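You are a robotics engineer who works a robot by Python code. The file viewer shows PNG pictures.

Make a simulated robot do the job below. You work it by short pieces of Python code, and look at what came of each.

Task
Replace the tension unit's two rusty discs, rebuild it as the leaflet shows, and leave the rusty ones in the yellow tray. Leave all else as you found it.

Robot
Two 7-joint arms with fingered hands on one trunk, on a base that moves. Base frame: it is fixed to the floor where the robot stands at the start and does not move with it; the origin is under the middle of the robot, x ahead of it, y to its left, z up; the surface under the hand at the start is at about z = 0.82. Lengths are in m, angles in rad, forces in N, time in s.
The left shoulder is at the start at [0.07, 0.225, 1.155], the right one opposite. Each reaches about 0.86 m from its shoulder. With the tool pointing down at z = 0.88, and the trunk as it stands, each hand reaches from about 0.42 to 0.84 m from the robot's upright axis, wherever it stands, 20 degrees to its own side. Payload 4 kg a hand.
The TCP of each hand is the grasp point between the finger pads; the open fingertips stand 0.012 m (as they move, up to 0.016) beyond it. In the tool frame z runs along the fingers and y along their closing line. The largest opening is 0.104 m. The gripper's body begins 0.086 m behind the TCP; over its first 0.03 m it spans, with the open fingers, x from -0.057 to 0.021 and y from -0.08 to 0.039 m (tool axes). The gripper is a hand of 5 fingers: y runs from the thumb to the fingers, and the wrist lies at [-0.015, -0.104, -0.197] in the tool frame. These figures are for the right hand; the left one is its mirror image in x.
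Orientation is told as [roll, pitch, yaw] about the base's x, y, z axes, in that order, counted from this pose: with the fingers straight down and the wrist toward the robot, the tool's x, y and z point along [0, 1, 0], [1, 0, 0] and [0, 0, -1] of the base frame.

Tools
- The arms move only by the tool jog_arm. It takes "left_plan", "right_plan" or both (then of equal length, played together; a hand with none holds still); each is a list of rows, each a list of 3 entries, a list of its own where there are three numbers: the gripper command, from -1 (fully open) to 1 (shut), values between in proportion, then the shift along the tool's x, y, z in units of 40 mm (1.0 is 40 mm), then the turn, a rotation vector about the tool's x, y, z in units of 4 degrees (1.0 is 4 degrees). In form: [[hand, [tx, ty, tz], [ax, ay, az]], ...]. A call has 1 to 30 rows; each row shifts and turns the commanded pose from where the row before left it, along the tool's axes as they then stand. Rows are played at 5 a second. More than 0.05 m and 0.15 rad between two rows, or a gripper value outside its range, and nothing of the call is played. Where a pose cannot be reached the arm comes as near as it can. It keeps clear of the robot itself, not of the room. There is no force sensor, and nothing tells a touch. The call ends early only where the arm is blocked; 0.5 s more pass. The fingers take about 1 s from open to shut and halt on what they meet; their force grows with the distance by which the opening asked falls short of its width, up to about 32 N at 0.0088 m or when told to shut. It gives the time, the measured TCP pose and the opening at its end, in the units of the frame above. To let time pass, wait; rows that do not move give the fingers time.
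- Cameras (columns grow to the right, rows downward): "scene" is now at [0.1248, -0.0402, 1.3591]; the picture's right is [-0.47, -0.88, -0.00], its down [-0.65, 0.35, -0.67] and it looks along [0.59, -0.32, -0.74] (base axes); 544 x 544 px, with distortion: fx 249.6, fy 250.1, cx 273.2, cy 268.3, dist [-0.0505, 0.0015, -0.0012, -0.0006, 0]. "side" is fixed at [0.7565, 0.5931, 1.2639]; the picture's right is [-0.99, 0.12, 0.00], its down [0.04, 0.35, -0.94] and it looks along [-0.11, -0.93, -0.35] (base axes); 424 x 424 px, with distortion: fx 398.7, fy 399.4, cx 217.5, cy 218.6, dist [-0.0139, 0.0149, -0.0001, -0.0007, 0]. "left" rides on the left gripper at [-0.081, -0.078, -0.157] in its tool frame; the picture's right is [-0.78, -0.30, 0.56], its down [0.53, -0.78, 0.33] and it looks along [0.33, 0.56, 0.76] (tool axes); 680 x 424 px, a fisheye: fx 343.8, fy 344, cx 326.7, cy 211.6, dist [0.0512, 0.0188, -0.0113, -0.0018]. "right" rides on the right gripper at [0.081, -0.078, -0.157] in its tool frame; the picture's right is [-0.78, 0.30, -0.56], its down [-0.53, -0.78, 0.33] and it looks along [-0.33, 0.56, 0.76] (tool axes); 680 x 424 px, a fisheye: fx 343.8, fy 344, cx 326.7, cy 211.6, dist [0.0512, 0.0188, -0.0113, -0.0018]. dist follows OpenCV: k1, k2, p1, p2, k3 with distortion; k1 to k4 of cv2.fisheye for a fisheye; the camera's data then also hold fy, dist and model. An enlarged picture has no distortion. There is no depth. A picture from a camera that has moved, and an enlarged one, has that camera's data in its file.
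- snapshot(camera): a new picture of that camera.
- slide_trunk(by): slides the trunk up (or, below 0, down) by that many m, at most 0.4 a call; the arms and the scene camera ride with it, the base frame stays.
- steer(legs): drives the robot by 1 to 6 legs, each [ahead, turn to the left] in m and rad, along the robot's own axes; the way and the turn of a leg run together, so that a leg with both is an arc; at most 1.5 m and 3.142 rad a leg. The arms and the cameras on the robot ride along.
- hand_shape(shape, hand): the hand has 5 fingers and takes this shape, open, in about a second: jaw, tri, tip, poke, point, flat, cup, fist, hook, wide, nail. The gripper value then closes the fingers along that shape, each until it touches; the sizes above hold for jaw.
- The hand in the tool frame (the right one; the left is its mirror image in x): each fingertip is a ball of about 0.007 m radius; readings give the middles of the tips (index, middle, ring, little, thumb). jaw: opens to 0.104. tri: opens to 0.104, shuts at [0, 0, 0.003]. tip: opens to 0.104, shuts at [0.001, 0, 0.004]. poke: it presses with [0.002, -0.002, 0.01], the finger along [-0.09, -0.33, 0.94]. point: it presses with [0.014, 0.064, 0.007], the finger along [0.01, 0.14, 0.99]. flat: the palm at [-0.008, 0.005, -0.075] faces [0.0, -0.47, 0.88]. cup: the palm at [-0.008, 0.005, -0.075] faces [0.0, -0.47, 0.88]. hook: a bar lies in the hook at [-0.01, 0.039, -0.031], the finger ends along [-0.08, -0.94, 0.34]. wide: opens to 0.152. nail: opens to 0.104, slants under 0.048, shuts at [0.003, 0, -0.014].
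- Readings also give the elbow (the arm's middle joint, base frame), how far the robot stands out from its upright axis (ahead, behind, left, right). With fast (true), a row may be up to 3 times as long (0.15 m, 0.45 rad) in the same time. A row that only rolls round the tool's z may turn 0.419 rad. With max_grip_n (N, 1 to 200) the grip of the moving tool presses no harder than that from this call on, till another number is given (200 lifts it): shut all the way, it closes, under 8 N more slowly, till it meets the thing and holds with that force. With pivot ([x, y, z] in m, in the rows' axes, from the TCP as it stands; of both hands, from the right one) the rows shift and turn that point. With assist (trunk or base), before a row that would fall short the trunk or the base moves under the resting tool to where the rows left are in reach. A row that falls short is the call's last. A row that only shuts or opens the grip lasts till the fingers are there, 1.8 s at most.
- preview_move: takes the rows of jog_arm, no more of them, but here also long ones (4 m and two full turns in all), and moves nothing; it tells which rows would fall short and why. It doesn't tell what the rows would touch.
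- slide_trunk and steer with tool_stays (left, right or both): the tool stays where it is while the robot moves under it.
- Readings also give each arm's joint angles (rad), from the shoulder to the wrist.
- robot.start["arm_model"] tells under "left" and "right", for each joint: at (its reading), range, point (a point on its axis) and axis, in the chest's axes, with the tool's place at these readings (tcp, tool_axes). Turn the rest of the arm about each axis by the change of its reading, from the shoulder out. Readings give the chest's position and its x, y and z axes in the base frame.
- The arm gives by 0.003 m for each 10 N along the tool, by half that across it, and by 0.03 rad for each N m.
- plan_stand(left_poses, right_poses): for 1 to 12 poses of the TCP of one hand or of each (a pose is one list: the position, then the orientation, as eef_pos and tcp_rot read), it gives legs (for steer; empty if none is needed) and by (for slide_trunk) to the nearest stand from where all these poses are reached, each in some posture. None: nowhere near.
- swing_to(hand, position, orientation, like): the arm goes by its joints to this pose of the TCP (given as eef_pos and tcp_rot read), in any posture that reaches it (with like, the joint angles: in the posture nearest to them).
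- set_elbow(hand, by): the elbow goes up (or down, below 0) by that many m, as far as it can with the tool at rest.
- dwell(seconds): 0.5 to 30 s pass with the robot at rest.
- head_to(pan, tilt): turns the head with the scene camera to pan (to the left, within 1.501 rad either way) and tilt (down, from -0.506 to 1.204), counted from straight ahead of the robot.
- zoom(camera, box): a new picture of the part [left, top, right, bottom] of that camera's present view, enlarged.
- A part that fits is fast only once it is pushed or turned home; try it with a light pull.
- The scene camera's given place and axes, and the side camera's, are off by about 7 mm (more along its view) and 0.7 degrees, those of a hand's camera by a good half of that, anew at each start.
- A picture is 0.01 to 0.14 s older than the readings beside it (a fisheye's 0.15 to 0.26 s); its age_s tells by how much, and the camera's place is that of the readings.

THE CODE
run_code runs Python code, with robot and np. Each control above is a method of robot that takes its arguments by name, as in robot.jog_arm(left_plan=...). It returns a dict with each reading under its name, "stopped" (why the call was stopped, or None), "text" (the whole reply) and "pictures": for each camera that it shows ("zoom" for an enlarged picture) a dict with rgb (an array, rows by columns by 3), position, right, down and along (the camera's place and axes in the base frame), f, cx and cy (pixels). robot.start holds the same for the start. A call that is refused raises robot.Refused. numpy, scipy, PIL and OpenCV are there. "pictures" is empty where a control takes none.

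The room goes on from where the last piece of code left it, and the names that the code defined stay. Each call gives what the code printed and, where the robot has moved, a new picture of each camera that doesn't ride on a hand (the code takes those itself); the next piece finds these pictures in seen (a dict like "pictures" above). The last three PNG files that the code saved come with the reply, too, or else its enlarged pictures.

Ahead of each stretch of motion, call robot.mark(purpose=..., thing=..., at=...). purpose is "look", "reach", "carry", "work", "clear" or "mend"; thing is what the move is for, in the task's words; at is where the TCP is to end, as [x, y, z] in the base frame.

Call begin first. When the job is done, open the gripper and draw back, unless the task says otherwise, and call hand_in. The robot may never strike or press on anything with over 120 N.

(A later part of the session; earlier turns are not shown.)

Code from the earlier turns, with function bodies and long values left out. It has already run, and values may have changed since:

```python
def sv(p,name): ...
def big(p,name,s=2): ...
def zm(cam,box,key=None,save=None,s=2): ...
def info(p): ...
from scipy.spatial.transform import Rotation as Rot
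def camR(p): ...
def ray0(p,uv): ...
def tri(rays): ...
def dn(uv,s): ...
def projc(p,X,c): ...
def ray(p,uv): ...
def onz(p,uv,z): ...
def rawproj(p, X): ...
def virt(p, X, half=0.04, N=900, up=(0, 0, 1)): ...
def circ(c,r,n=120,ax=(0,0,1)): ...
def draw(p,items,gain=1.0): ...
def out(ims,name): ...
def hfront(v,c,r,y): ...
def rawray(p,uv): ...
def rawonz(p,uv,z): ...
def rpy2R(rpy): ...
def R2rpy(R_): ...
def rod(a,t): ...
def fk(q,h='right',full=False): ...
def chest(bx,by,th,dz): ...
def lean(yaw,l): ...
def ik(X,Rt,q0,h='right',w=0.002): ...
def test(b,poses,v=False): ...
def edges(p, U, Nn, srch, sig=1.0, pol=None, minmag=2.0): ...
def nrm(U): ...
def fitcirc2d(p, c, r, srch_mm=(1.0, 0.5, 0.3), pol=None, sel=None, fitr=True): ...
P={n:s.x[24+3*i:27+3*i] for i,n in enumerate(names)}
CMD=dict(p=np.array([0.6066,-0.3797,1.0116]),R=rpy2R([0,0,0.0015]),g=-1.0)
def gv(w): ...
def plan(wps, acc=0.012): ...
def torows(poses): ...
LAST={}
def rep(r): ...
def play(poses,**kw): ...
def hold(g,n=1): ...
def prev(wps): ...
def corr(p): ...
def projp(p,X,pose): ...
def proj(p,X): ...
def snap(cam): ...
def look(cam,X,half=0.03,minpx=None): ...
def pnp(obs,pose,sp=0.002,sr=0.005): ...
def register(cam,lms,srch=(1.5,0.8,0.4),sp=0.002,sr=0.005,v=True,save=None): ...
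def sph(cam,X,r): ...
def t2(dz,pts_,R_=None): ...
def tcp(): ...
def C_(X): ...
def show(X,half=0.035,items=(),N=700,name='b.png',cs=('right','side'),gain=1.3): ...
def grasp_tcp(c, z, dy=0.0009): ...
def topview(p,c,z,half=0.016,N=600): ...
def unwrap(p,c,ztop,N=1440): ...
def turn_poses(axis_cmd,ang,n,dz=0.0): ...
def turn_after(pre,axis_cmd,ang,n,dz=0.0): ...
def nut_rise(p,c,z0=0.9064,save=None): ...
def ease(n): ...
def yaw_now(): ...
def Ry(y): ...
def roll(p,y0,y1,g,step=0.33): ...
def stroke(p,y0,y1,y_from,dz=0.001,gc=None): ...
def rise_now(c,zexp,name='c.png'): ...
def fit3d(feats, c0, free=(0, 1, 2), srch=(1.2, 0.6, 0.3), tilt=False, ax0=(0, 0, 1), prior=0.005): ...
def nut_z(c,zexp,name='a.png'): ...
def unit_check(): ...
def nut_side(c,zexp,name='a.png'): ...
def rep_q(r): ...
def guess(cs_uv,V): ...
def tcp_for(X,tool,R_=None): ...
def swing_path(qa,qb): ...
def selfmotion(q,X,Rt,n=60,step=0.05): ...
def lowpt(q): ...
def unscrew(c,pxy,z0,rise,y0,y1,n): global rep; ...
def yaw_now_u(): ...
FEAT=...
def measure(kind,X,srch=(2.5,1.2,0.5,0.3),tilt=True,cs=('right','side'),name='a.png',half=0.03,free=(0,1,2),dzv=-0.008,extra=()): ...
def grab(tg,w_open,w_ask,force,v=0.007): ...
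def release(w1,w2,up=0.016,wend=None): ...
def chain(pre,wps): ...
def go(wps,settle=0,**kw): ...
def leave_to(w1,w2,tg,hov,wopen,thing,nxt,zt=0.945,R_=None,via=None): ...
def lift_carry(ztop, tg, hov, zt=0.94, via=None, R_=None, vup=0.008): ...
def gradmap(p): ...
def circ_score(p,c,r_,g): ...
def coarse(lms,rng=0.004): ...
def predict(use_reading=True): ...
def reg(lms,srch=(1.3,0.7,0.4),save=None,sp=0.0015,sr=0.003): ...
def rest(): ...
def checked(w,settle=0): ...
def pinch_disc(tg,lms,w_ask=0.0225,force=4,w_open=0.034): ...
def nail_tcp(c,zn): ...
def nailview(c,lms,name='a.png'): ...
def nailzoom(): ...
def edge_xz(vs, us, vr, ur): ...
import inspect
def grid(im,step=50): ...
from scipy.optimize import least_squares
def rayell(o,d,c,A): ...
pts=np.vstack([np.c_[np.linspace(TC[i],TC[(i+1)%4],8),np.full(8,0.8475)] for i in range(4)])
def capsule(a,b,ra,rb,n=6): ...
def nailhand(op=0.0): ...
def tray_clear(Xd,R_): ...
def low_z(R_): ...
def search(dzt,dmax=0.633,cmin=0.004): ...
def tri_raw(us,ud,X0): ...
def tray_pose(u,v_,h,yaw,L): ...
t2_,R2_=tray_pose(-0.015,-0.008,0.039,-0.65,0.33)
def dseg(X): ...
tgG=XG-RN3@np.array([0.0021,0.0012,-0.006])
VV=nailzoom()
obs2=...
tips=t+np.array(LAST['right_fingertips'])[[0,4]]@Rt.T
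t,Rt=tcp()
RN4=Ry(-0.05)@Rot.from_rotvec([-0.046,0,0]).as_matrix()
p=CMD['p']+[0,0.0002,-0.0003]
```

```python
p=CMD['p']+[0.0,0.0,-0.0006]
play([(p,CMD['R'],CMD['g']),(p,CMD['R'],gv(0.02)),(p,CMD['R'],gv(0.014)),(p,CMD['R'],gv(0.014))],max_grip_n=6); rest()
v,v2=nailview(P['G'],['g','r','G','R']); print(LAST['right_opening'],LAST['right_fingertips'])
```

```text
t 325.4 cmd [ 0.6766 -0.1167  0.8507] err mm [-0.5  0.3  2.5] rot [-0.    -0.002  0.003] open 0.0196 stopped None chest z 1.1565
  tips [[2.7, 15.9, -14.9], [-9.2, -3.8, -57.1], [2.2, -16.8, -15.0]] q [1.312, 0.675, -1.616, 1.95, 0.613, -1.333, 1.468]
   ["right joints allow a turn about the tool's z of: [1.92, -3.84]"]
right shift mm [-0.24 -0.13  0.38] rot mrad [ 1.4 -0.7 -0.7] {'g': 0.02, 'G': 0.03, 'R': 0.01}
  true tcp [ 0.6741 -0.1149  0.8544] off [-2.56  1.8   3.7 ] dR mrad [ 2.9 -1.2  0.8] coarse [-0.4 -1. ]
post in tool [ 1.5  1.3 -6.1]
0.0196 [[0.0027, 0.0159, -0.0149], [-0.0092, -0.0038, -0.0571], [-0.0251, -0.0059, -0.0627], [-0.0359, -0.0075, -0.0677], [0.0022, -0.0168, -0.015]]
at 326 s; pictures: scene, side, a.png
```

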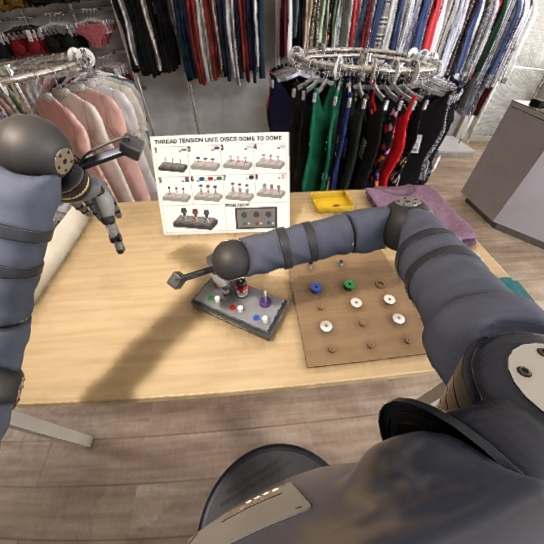

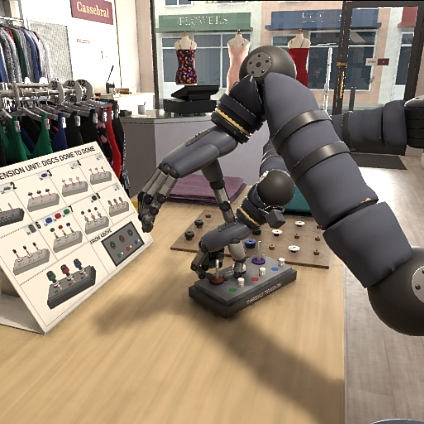

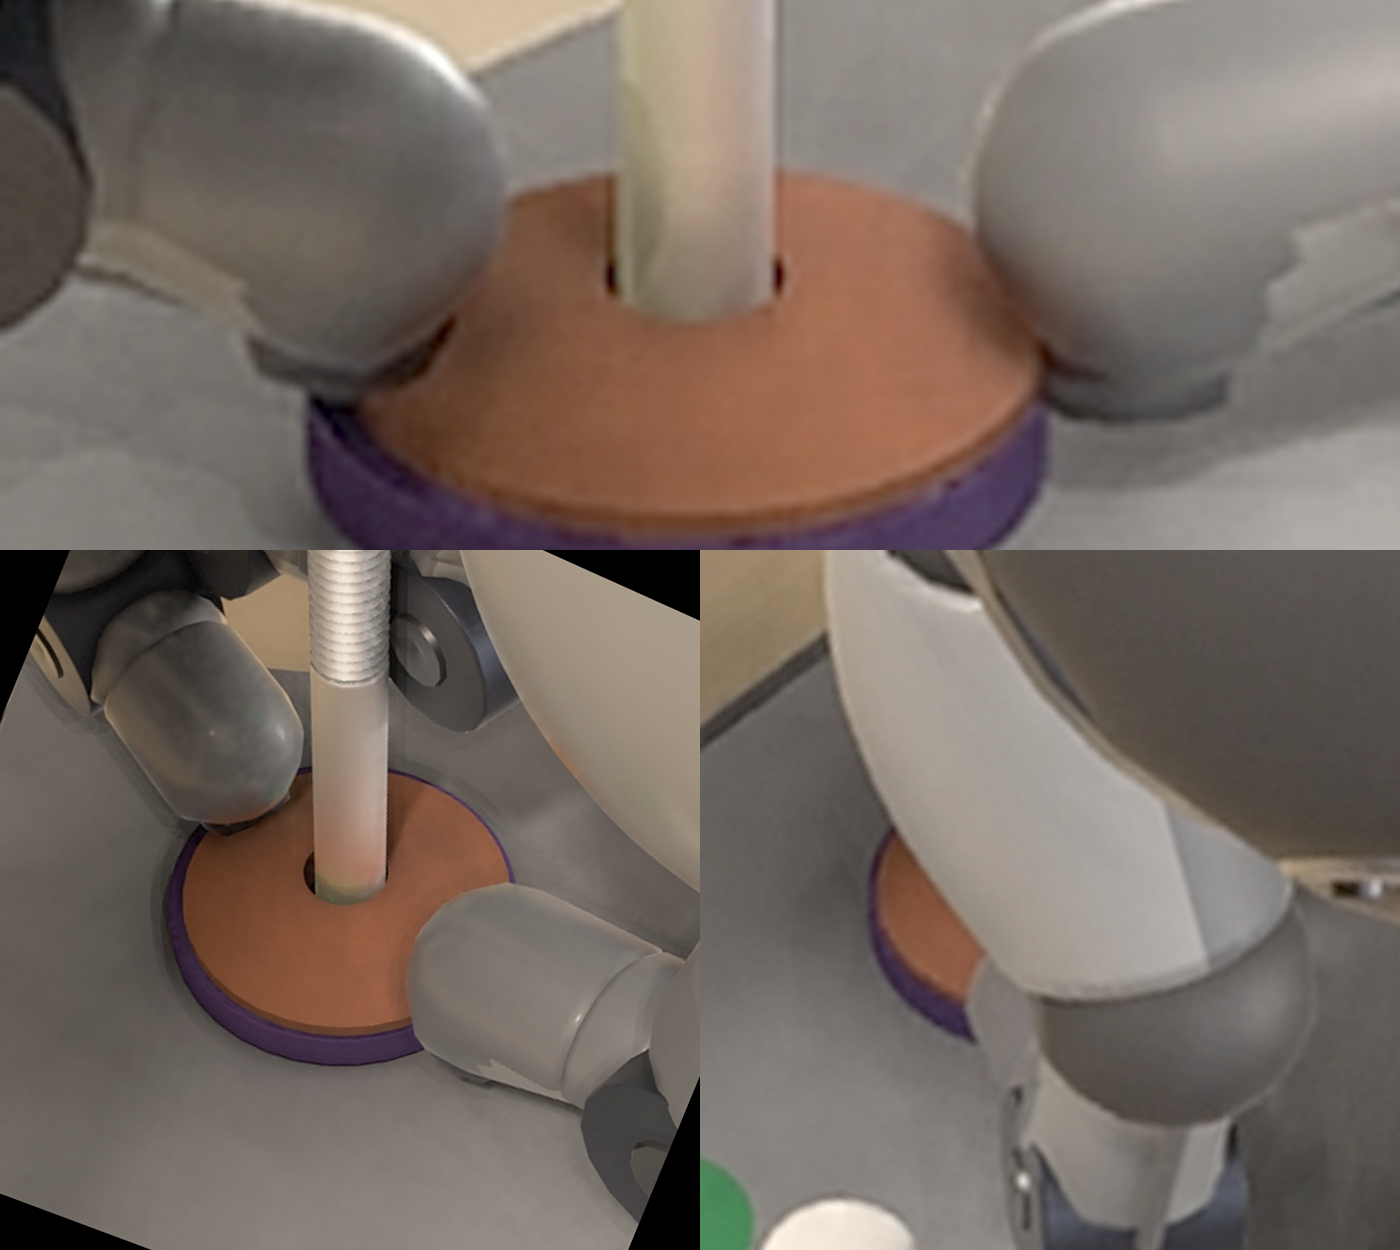

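```python
RN5=Ry(-0.05)@Rot.from_rotvec([-0.018,0,0]).as_matrix()
p=CMD['p']+[0,-0.0003,-0.0005]
play([(CMD['p'],CMD['R'],gv(0.0268)),(CMD['p'],CMD['R'],gv(0.0268)),(p,RN5,gv(0.0268))]); rest()
v,v2=nailview(P['G'],['g','r','G','R']); print(LAST['right_opening'],LAST['right_fingertips'])
```

```text
t 327.4 cmd [ 0.6766 -0.117   0.8502] err mm [-0.8 -0.1  2.1] rot [ 0.002 -0.002  0.004] open 0.0273 stopped None chest z 1.1569
  tips [[3.1, 20.6, -13.6], [-9.4, -2.9, -49.6], [1.9, -20.6, -15.1]] q [1.33, 0.677, -1.63, 1.936, 0.653, -1.318, 1.459]
   ["right joints allow a turn about the tool's z of: [1.92, -3.84]"]
right shift mm [-0.19 -0.75 -0.55] rot mrad [ 2.1 -0.5 -0.7] {'g': 0.02, 'G': 0.04, 'R': 0.02}
  true tcp [ 0.6737 -0.1164  0.8529] off [-2.88  0.57  2.72] dR mrad [ 3.6 -1.1  0.8] coarse [-0.2 -0.4]
post in tool [ 3.1  1.4 -7.6]
0.0274 [[0.002, 0.0204, -0.0142], [-0.0081, -0.0039, -0.0487], [-0.0255, -0.0075, -0.0568], [-0.0374, -0.0077, -0.0642], [0.0019, -0.0206, -0.0151]]
at 328 s; pictures: scene, side, a.png
```

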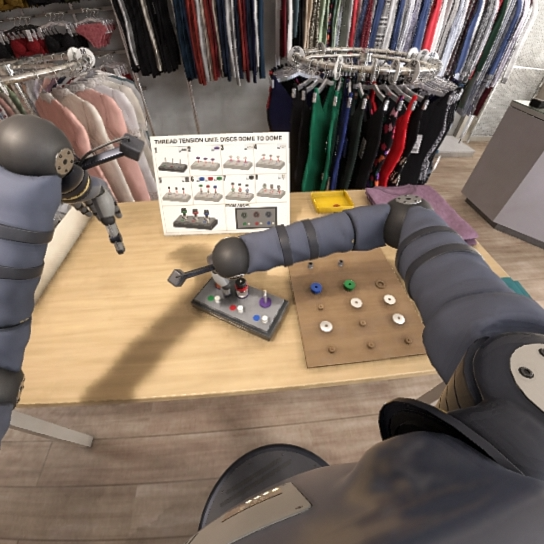

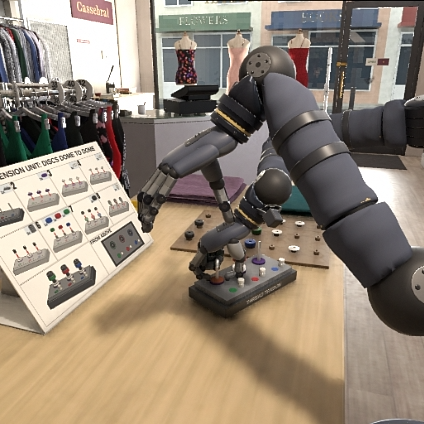

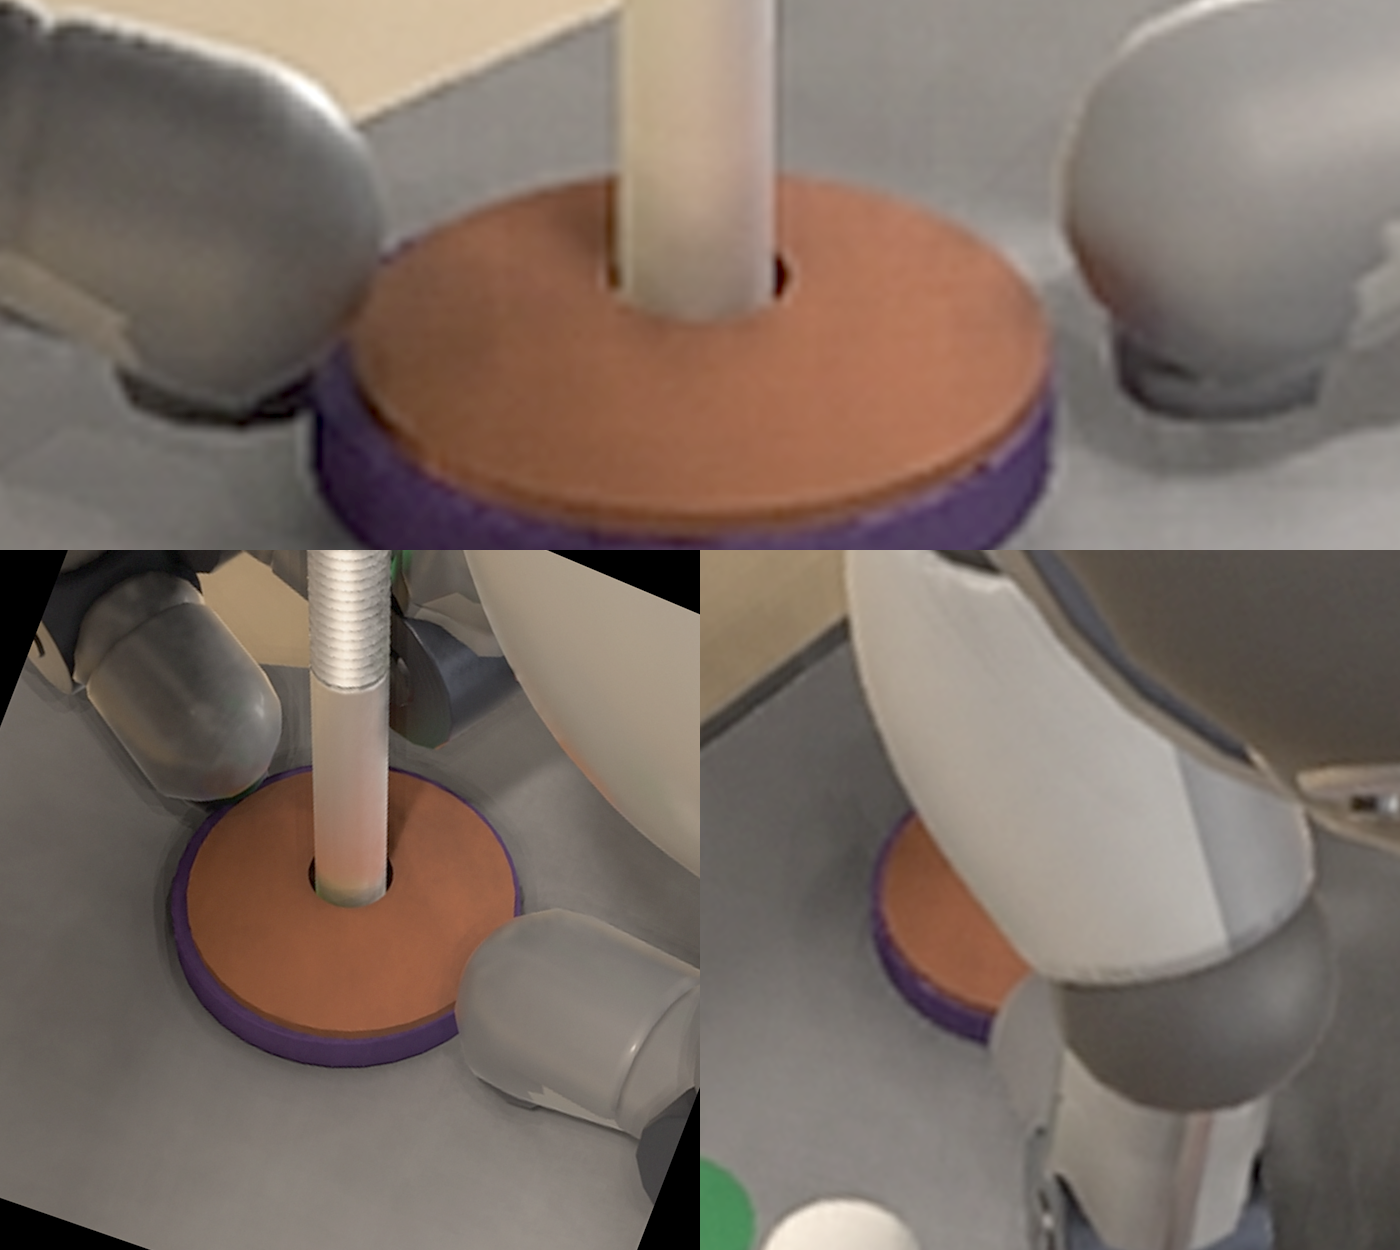

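```python
p=CMD['p']+[0.0,0.0004,0.0]
play([(p,CMD['R'],gv(0.02)),(p,CMD['R'],gv(0.014)),(p,CMD['R'],gv(0.014))],max_grip_n=6); rest()
v,v2=nailview(P['G'],['g','r','G','R']); print(LAST['right_opening'],LAST['right_fingertips'])
```

```text
t 329.1 cmd [ 0.6766 -0.1166  0.8502] err mm [-0.9 -0.2  2.5] rot [ 0.003 -0.003  0.002] open 0.0229 stopped None chest z 1.1569
  tips [[2.9, 18.7, -14.0], [-9.0, -3.8, -56.2], [2.3, -18.4, -15.4]] q [1.33, 0.675, -1.628, 1.934, 0.653, -1.319, 1.459]
   ["right joints allow a turn about the tool's z of: [1.92, -3.84]"]
right shift mm [-0.33 -0.51 -0.66] rot mrad [ 2.3 -4.4 -0. ] {'g': 0.1, 'r': 0.12, 'G': 0.05, 'R': 0.06}
  true tcp [ 0.674  -0.116   0.8535] off [-2.58  0.53  3.28] dR mrad [ 3.8 -4.9  1.5] coarse [ 0.2 -0.4]
post in tool [ 2.7  1.1 -7. ]
0.0218 [[0.0028, 0.0184, -0.0142], [-0.0087, -0.0035, -0.0584], [-0.0246, -0.0068, -0.0649], [-0.0371, -0.0051, -0.0702], [0.0023, -0.0184, -0.0154]]
at 330 s; pictures: scene, side, a.png
```

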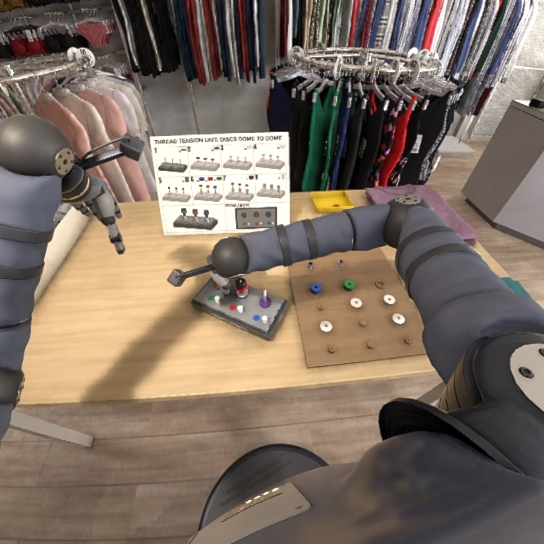

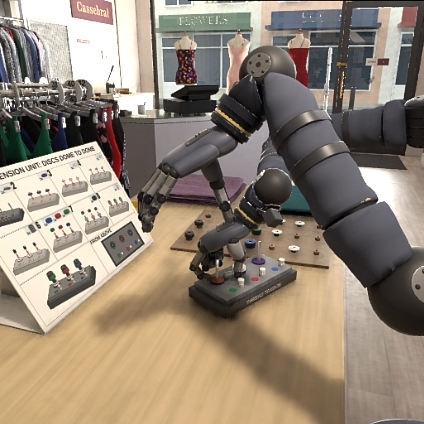

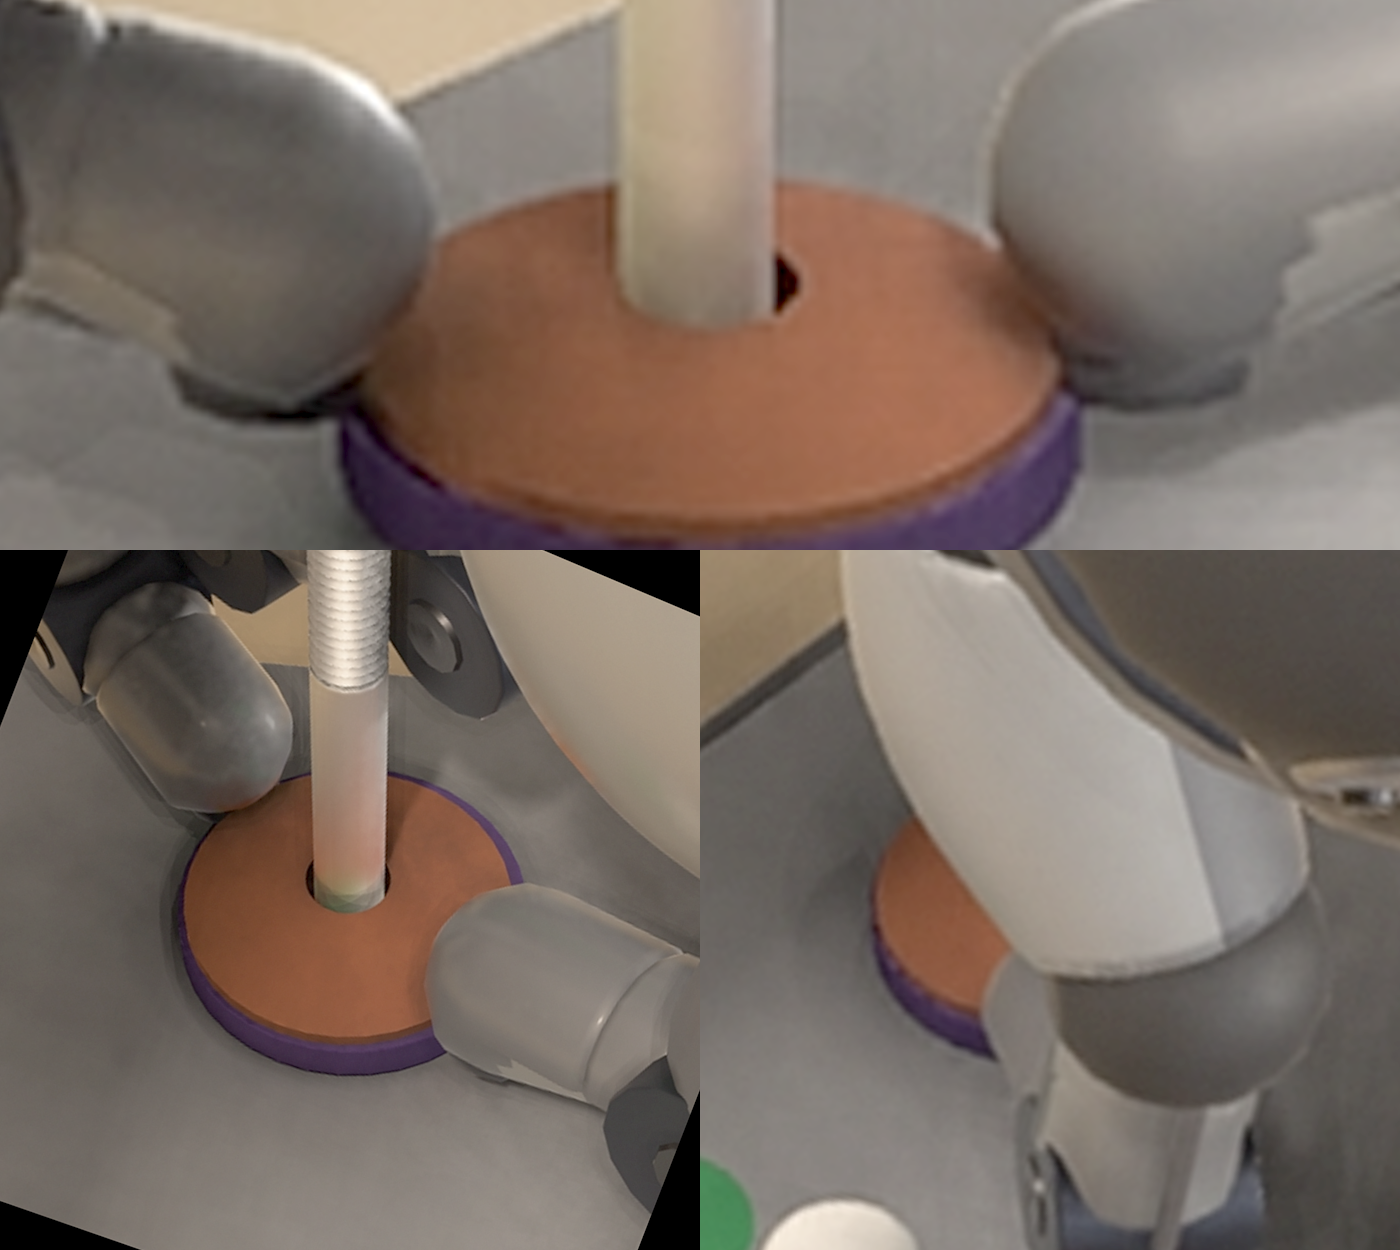

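```python
robot.mark(purpose='carry',thing='rusty disc',at=t2_.tolist())
p0=CMD['p'].copy()
w=[dict(p=p0+[0.0004,-0.0002,0.006],v=0.003),dict(p=p0+[0.0004,-0.0005,0.018],v=0.006)]
checked(w)
reg(['g','r','G','R'])
t,Rt=tcp(); X=t+Rt@np.array([0.0028,0.0004,-0.0076])
f=measure('low',X,tilt=True,name='a.png',half=0.03,dzv=-0.005)
print('off post',np.round((f['c']-P['G'])[:2]*1000,2),LAST['right_opening'])
```

```text
t 331.1 cmd [ 0.677  -0.1171  0.8682] err mm [-1.2 -1.2  4.2] rot [ 0.005 -0.002  0.005] open 0.0211 stopped None chest z 1.1569
  tips [[3.0, 18.1, -12.7], [-8.7, -3.5, -58.4], [3.1, -18.5, -14.9]] q [1.358, 0.688, -1.604, 1.955, 0.693, -1.346, 1.438]
   ["right joints allow a turn about the tool's z of: [1.92, -3.84]"]
right shift mm [-0.4  -0.73 -0.99] rot mrad [ 2.3 -2.8  0.3] {'g': 0.08, 'r': 0.1, 'G': 0.04, 'R': 0.05}
  true tcp [ 0.6742 -0.1178  0.8716] off [-2.81 -0.72  3.42] dR mrad [ 3.8 -3.3  1.8] coarse [-0.2 -0.2]
low at [ 0.6748 -0.114   0.8792] tilt deg [1.2 0.9] in tool mm [ 3.8  0.6 -7.6] ['41/42', '61/74', '25/25', '29/41', '67/84', '36/36']
off post [-0.35 -0.62] 0.0211
at 332 s; pictures: scene, side, a.png
```

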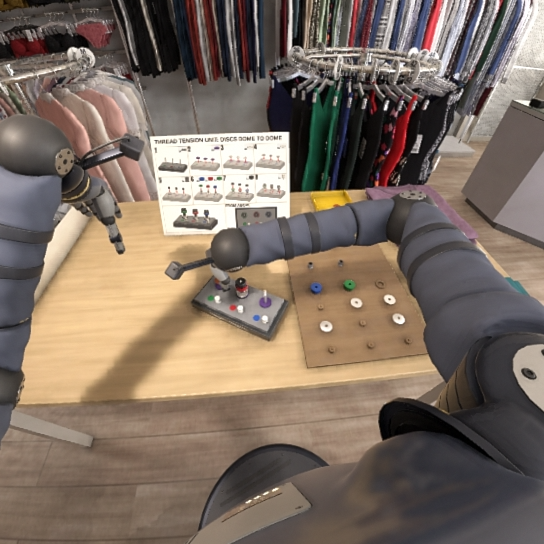

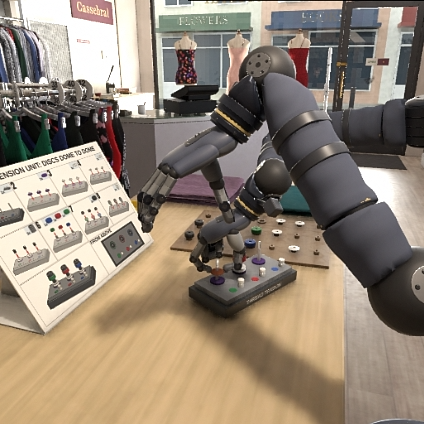

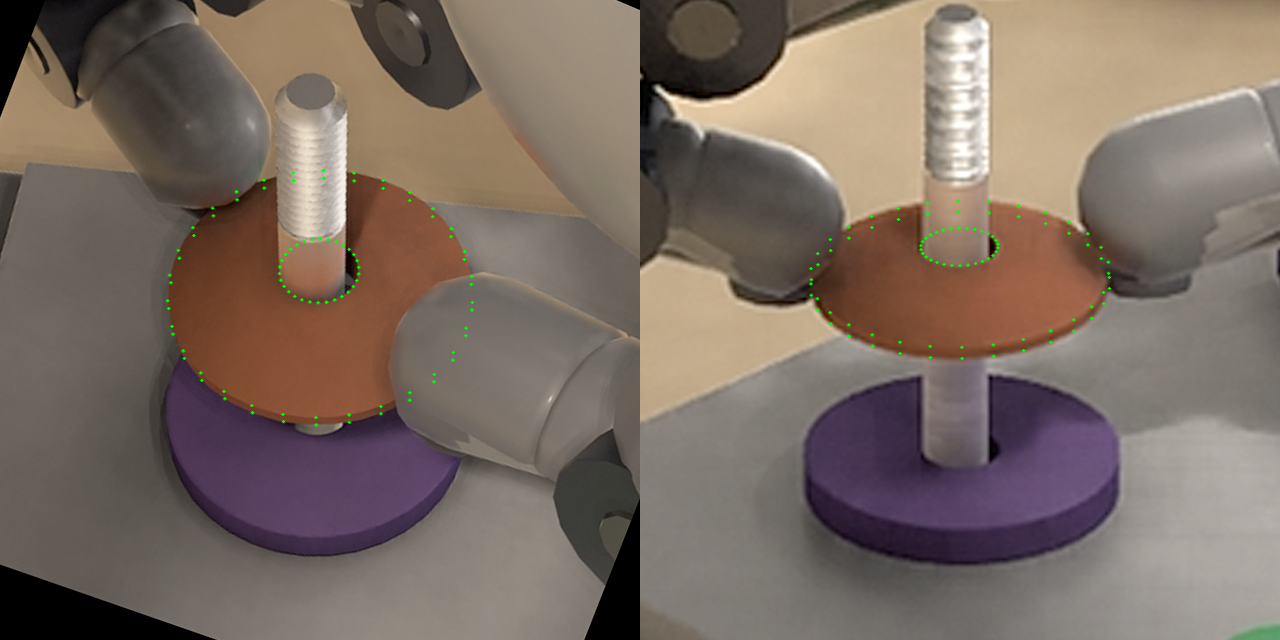

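```python
p0=CMD['p'].copy()
checked([dict(p=p0+[0.0003,0.0007,0.003],v=0.003),dict(p=p0+[0.0003,0.0007,0.015],v=0.006)])
reg(['g','r','G','R'])
t,Rt=tcp(); X=t+Rt@np.array([0.0036,0.0006,-0.0076])
f=measure('low',X,tilt=True,name='b.png',half=0.03,dzv=-0.005)
d=(f['c']-P['G'])[:2]; print('off post',np.round(d*1000,2),LAST['right_opening'])
if LAST['right_opening']>0.0175:
    p0=CMD['p'].copy(); d=-np.clip(d,-0.0008,0.0008)*0.8
    checked([dict(p=p0+np.r_[d,0.004],v=0.004),dict(p=p0+np.r_[d,0.019],v=0.006)])
    predict(); t,Rt=tcp(); X=t+Rt@np.array([0.0036,0.0006,-0.0076])
    f=measure('low',X,tilt=True,name='a.png',half=0.03,dzv=-0.005); print(LAST['right_opening'])
```

```text
t 332.8 cmd [ 0.6773 -0.1164  0.8832] err mm [ 0.3 -0.2  0.6] rot [ 0.005 -0.     0.005] open 0.0211 stopped None chest z 1.1569
  tips [[3.0, 18.1, -12.7], [-8.7, -3.5, -58.4], [3.1, -18.5, -14.9]] q [1.377, 0.686, -1.585, 1.963, 0.721, -1.367, 1.426]
   ["right joints allow a turn about the tool's z of: [1.92, -3.84]"]
right shift mm [-0.35 -0.76 -0.22] rot mrad [ 3.4 -2.3  0.2] {'g': 0.08, 'r': 0.09, 'G': 0.05, 'R': 0.05}
  true tcp [ 0.6745 -0.1164  0.8851] off [-2.86 -0.    1.93] dR mrad [ 4.9 -2.8  1.7] coarse [ 0.8 -0.4]
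low at [ 0.6751 -0.1126  0.8928] tilt deg [1.2 0.5] in tool mm [ 3.8  0.6 -7.6] ['43/44', '73/77', '25/25', '28/41', '5/54', '36/36']
off post [-0.09  0.8 ] 0.0211
t 334.3 cmd [ 0.6774 -0.117   0.9022] err mm [-0.6  0.1  1. ] rot [ 0.005 -0.     0.005] open 0.0211 stopped None chest z 1.1569
  tips [[3.0, 18.1, -12.7], [-8.7, -3.5, -58.4], [3.1, -18.5, -14.9]] q [1.405, 0.693, -1.559, 1.979, 0.761, -1.396, 1.408]
   ["right joints allow a turn about the tool's z of: [1.92, -3.84]"]
low at [ 0.675  -0.1126  0.9123] tilt deg [0.4 2.1] in tool mm [ 4.2  0.1 -8. ] ['40/44', '37/70', '9/16', '33/44', '73/90', '35/36']
0.0211
at 335 s; pictures: scene, side, b.png, a.png
```

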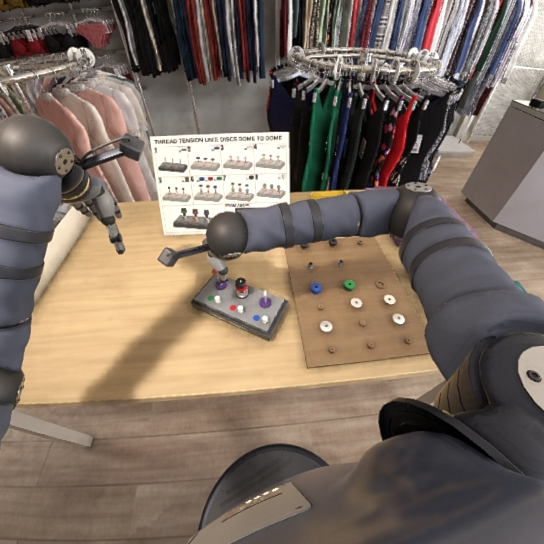

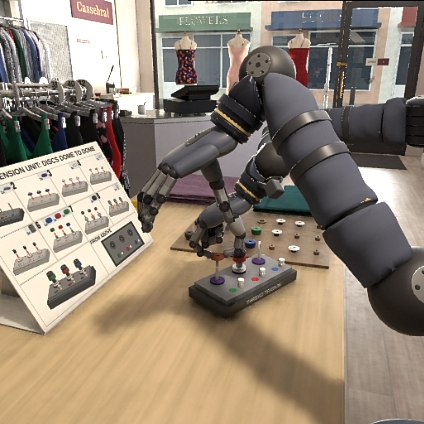

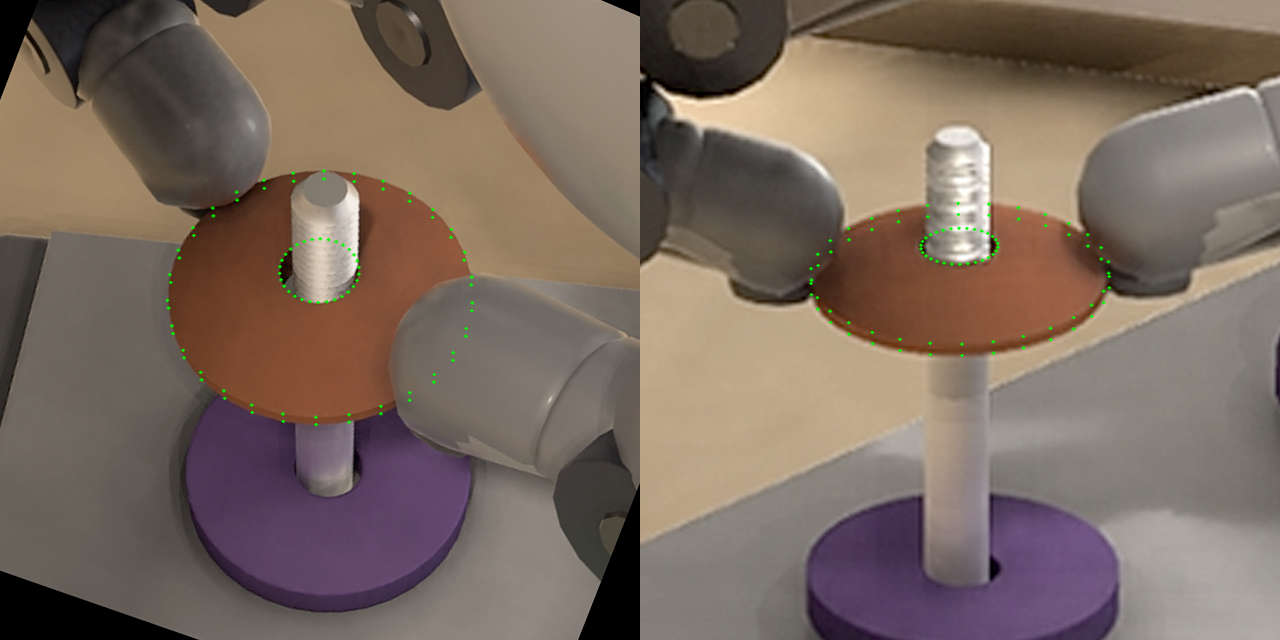

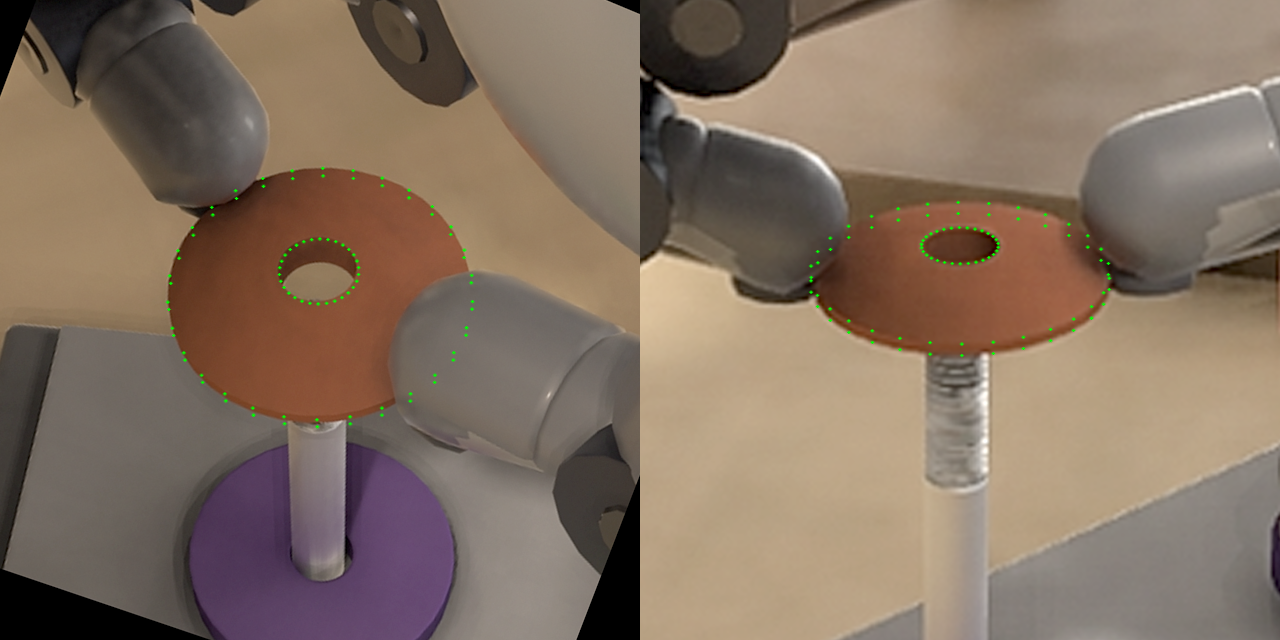

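```python
p1=CMD['p'].copy(); q=t2_-np.array([-0.001,0.0005,0.001])
w=[dict(p=p1+[0,0,0.025],v=0.015,c=0.02),dict(p=[0.735,-0.38,0.925],v=0.04,c=0.08),dict(p=np.r_[q[:2]-[0.012,-0.015],0.915],R=R2_,v=0.04,c=0.04),dict(p=q+[0,0,0.02],v=0.02)]
ps=plan(w,acc=0.009); print(len(ps))
pv=robot.preview_move(right_plan=torows(ps[:30]))['text']; print(pv[:100]); assert pv.startswith('every')
play(ps); rest()
predict(); t,Rt=tcp(); print(t,LAST['right_opening'])
snap('scene')
V=show(np.array([0.875,-0.62,0.845]),0.09,items=[pts],name='a.png',cs=('right','scene'),gain=1.1)
```

```text
20
every row is in reach
right fingertips at the last pose, as now bent (base frame): [[0.876, -0.636, 
t 339.3 cmd [ 0.8643 -0.6305  0.8765] err mm [2.4 0.5 1.4] rot [-0.002 -0.001  0.003] open 0.0137 stopped None chest z 1.1534
  tips [[3.1, 14.9, -13.1], [-9.1, -3.7, -46.9], [3.0, -13.8, -14.9]] q [1.312, 0.796, -1.475, 0.524, 0.953, -0.499, 0.785]
   ["right joints allow a turn about the tool's z of: [0.524, 0.0]"]
[ 0.8637 -0.6299  0.8791] 0.0137
at 340 s; pictures: scene, side, a.png
```

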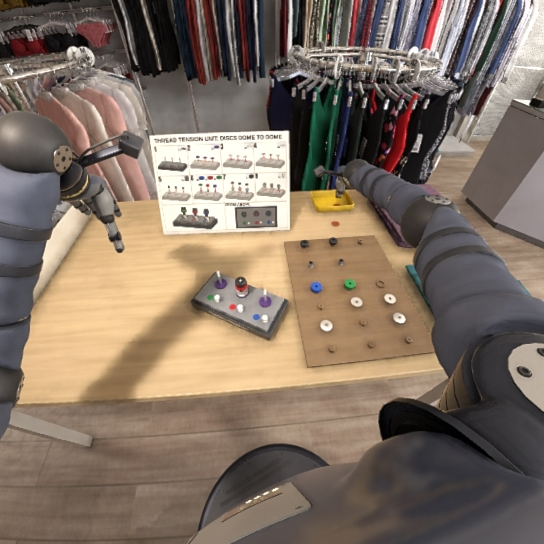

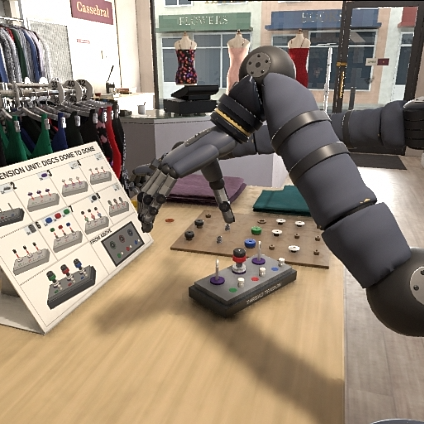

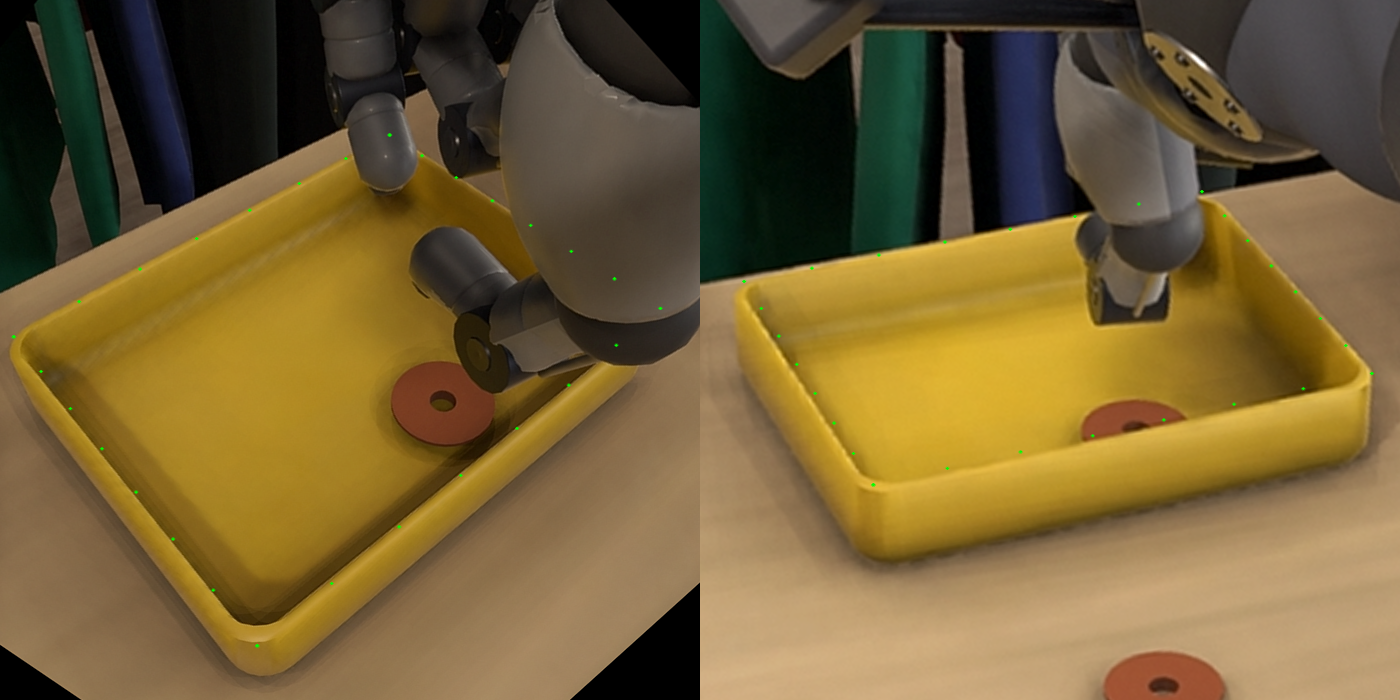

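```python
sc=snap('scene'); sd=snap('side'); hr=snap('right')
Xd,e=tri_raw((335.5,224),(170,220),[0.77,-0.55,0.825]); print(Xd,e)
V=show(Xd,0.03,name='a.png',cs=('right','side','scene'),gain=1.1,N=600)
big(hr,'b.png',2)
```

```text
[ 0.7681 -0.5576  0.8254] [ 0.  -0.3  0.1  0.2]
at 340 s; pictures: a.png, b.png
```

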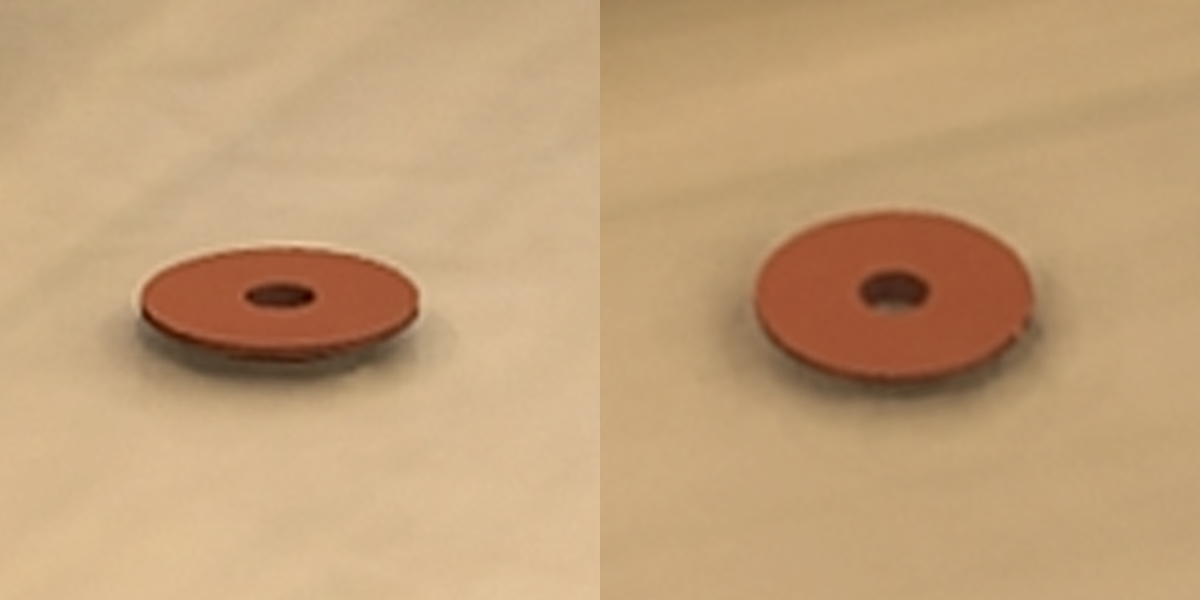

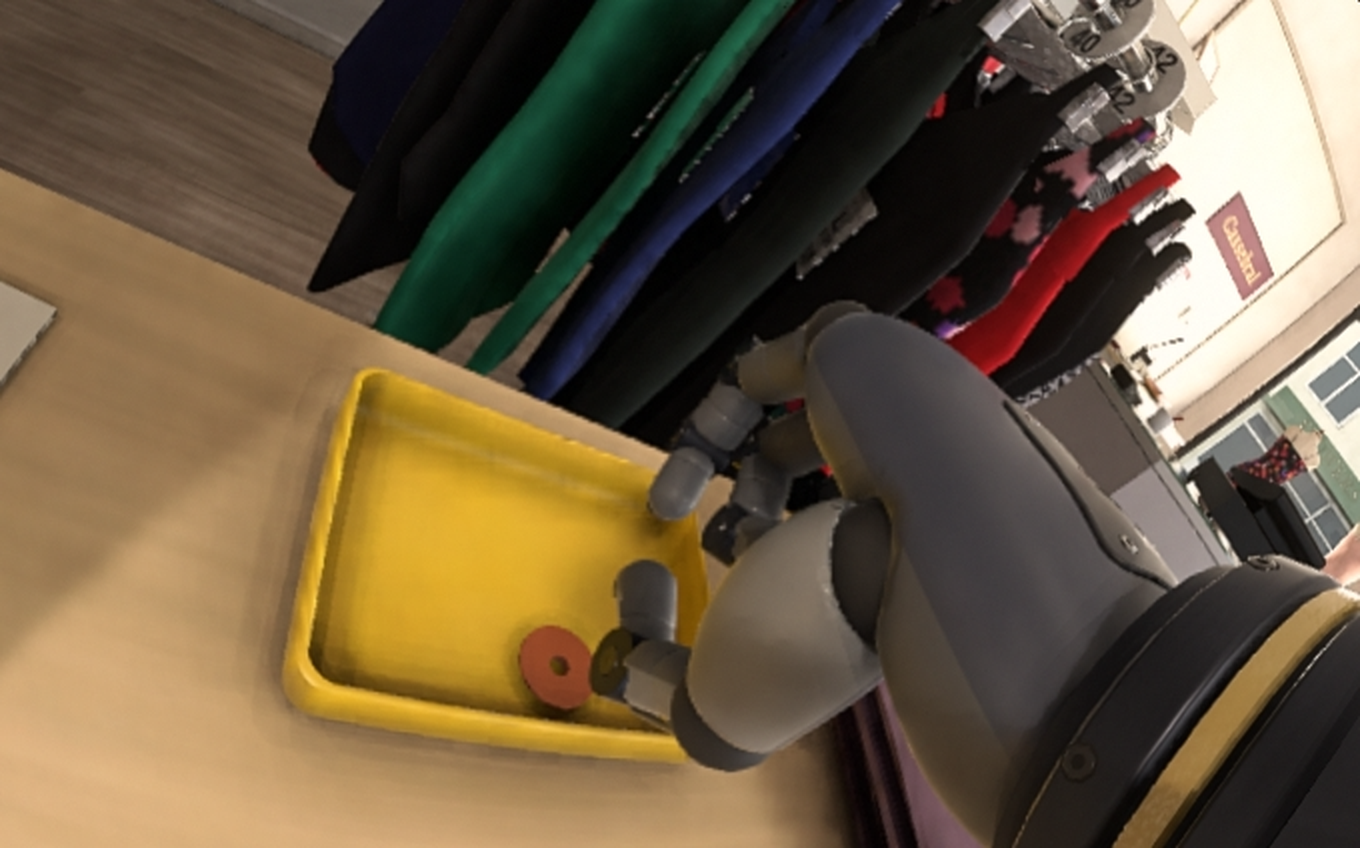

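```python
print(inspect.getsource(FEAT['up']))
def onz(p,uv,z,X0):
    f=least_squares(lambda x:rawproj(p,[np.r_[x,z]])[0]-uv,X0); return f.x
e1=onz(sc,(284.5,241),0.8285,[0.75,-0.33]); e2=onz(sc,(374,236),0.8285,[0.66,-0.6]); print(e1,e2)
n=np.array([e2[1]-e1[1],-(e2[0]-e1[0])]); n/=np.linalg.norm(n); print('edge dist',(Xd[:2]-e1)@n,n)
f=measure('up',Xd+[0.001,0,0.0006],tilt=False,cs=('side','scene'),name='a.png',half=0.03,dzv=0); Xd=f['c']
```

```text
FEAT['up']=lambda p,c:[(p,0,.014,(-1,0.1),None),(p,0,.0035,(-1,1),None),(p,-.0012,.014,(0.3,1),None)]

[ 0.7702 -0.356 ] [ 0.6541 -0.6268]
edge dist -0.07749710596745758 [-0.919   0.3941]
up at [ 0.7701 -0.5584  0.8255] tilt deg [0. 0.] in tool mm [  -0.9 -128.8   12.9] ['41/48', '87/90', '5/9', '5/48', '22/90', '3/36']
at 340 s; pictures: a.png
```

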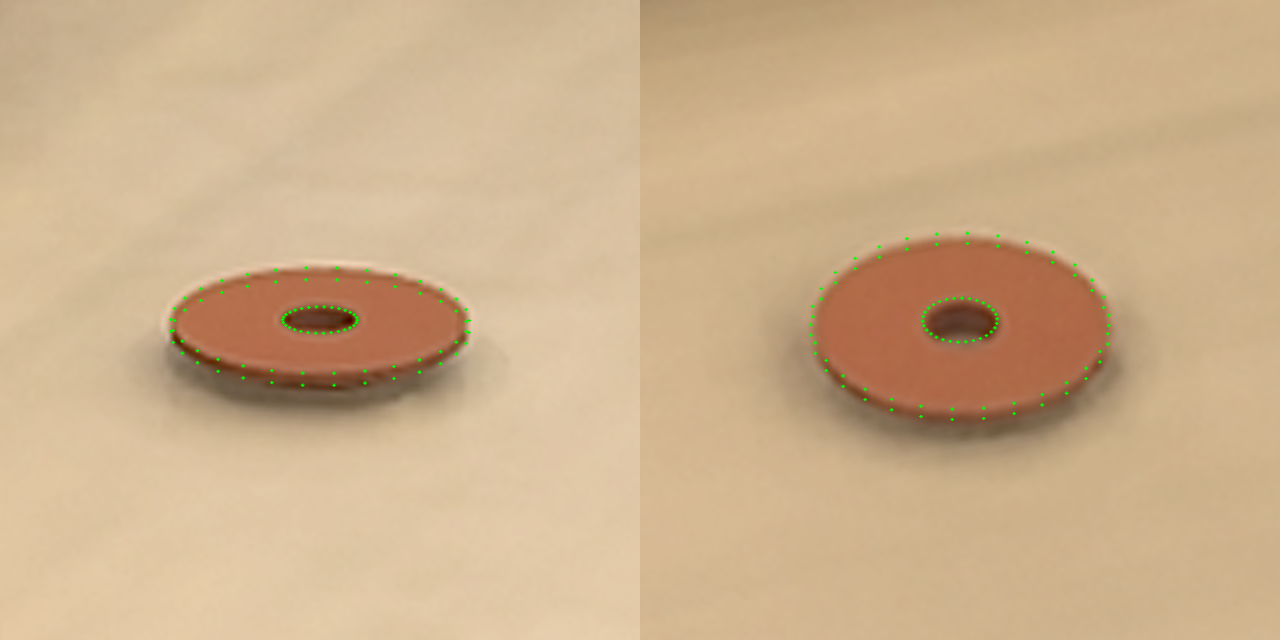

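```python
RT=Ry(-0.62)@Rot.from_rotvec([-0.035,0,0]).as_matrix()
tgT=Xd-RT@np.array([0.0022,0.0005,-0.0096]); print(tgT)
robot.mark(purpose='mend',thing='rusty disc',at=tgT.tolist())
q=tgT-np.array([-0.002,0.0005,0.0015])
w=[dict(p=np.r_[q[:2],0.872],R=RT,g=gv(0.037),v=0.03,c=0.025),dict(p=q+[0,0,0.012],v=0.015)]
checked(w)
predict(); t,Rt=tcp()
f=measure('up',Xd,tilt=False,cs=('right','side'),name='a.png',half=0.04,dzv=0.005); print(t)
```

```text
[ 0.7687 -0.5601  0.8158]
t 341.9 cmd [ 0.7707 -0.5606  0.8263] err mm [ 1.1 -0.8  2.6] rot [-0.004  0.002  0.003] open 0.0374 stopped None chest z 1.1548
  tips [[1.0, 25.6, -14.0], [-9.1, -3.7, -46.9], [2.7, -27.2, -15.3]] q [1.265, 1.051, -1.517, 1.093, 0.974, -0.826, 0.941]
   ["right joints allow a turn about the tool's z of: [1.222, -1.047]"]
up at [ 0.7699 -0.5582  0.8255] tilt deg [0. 0.] in tool mm [ 2.1 -1.5  4.2] ['41/46', '44/80', '20/29', '36/48', '77/90', '7/14']
[ 0.7698 -0.5607  0.8297]
at 342 s; pictures: scene, side, a.png
```

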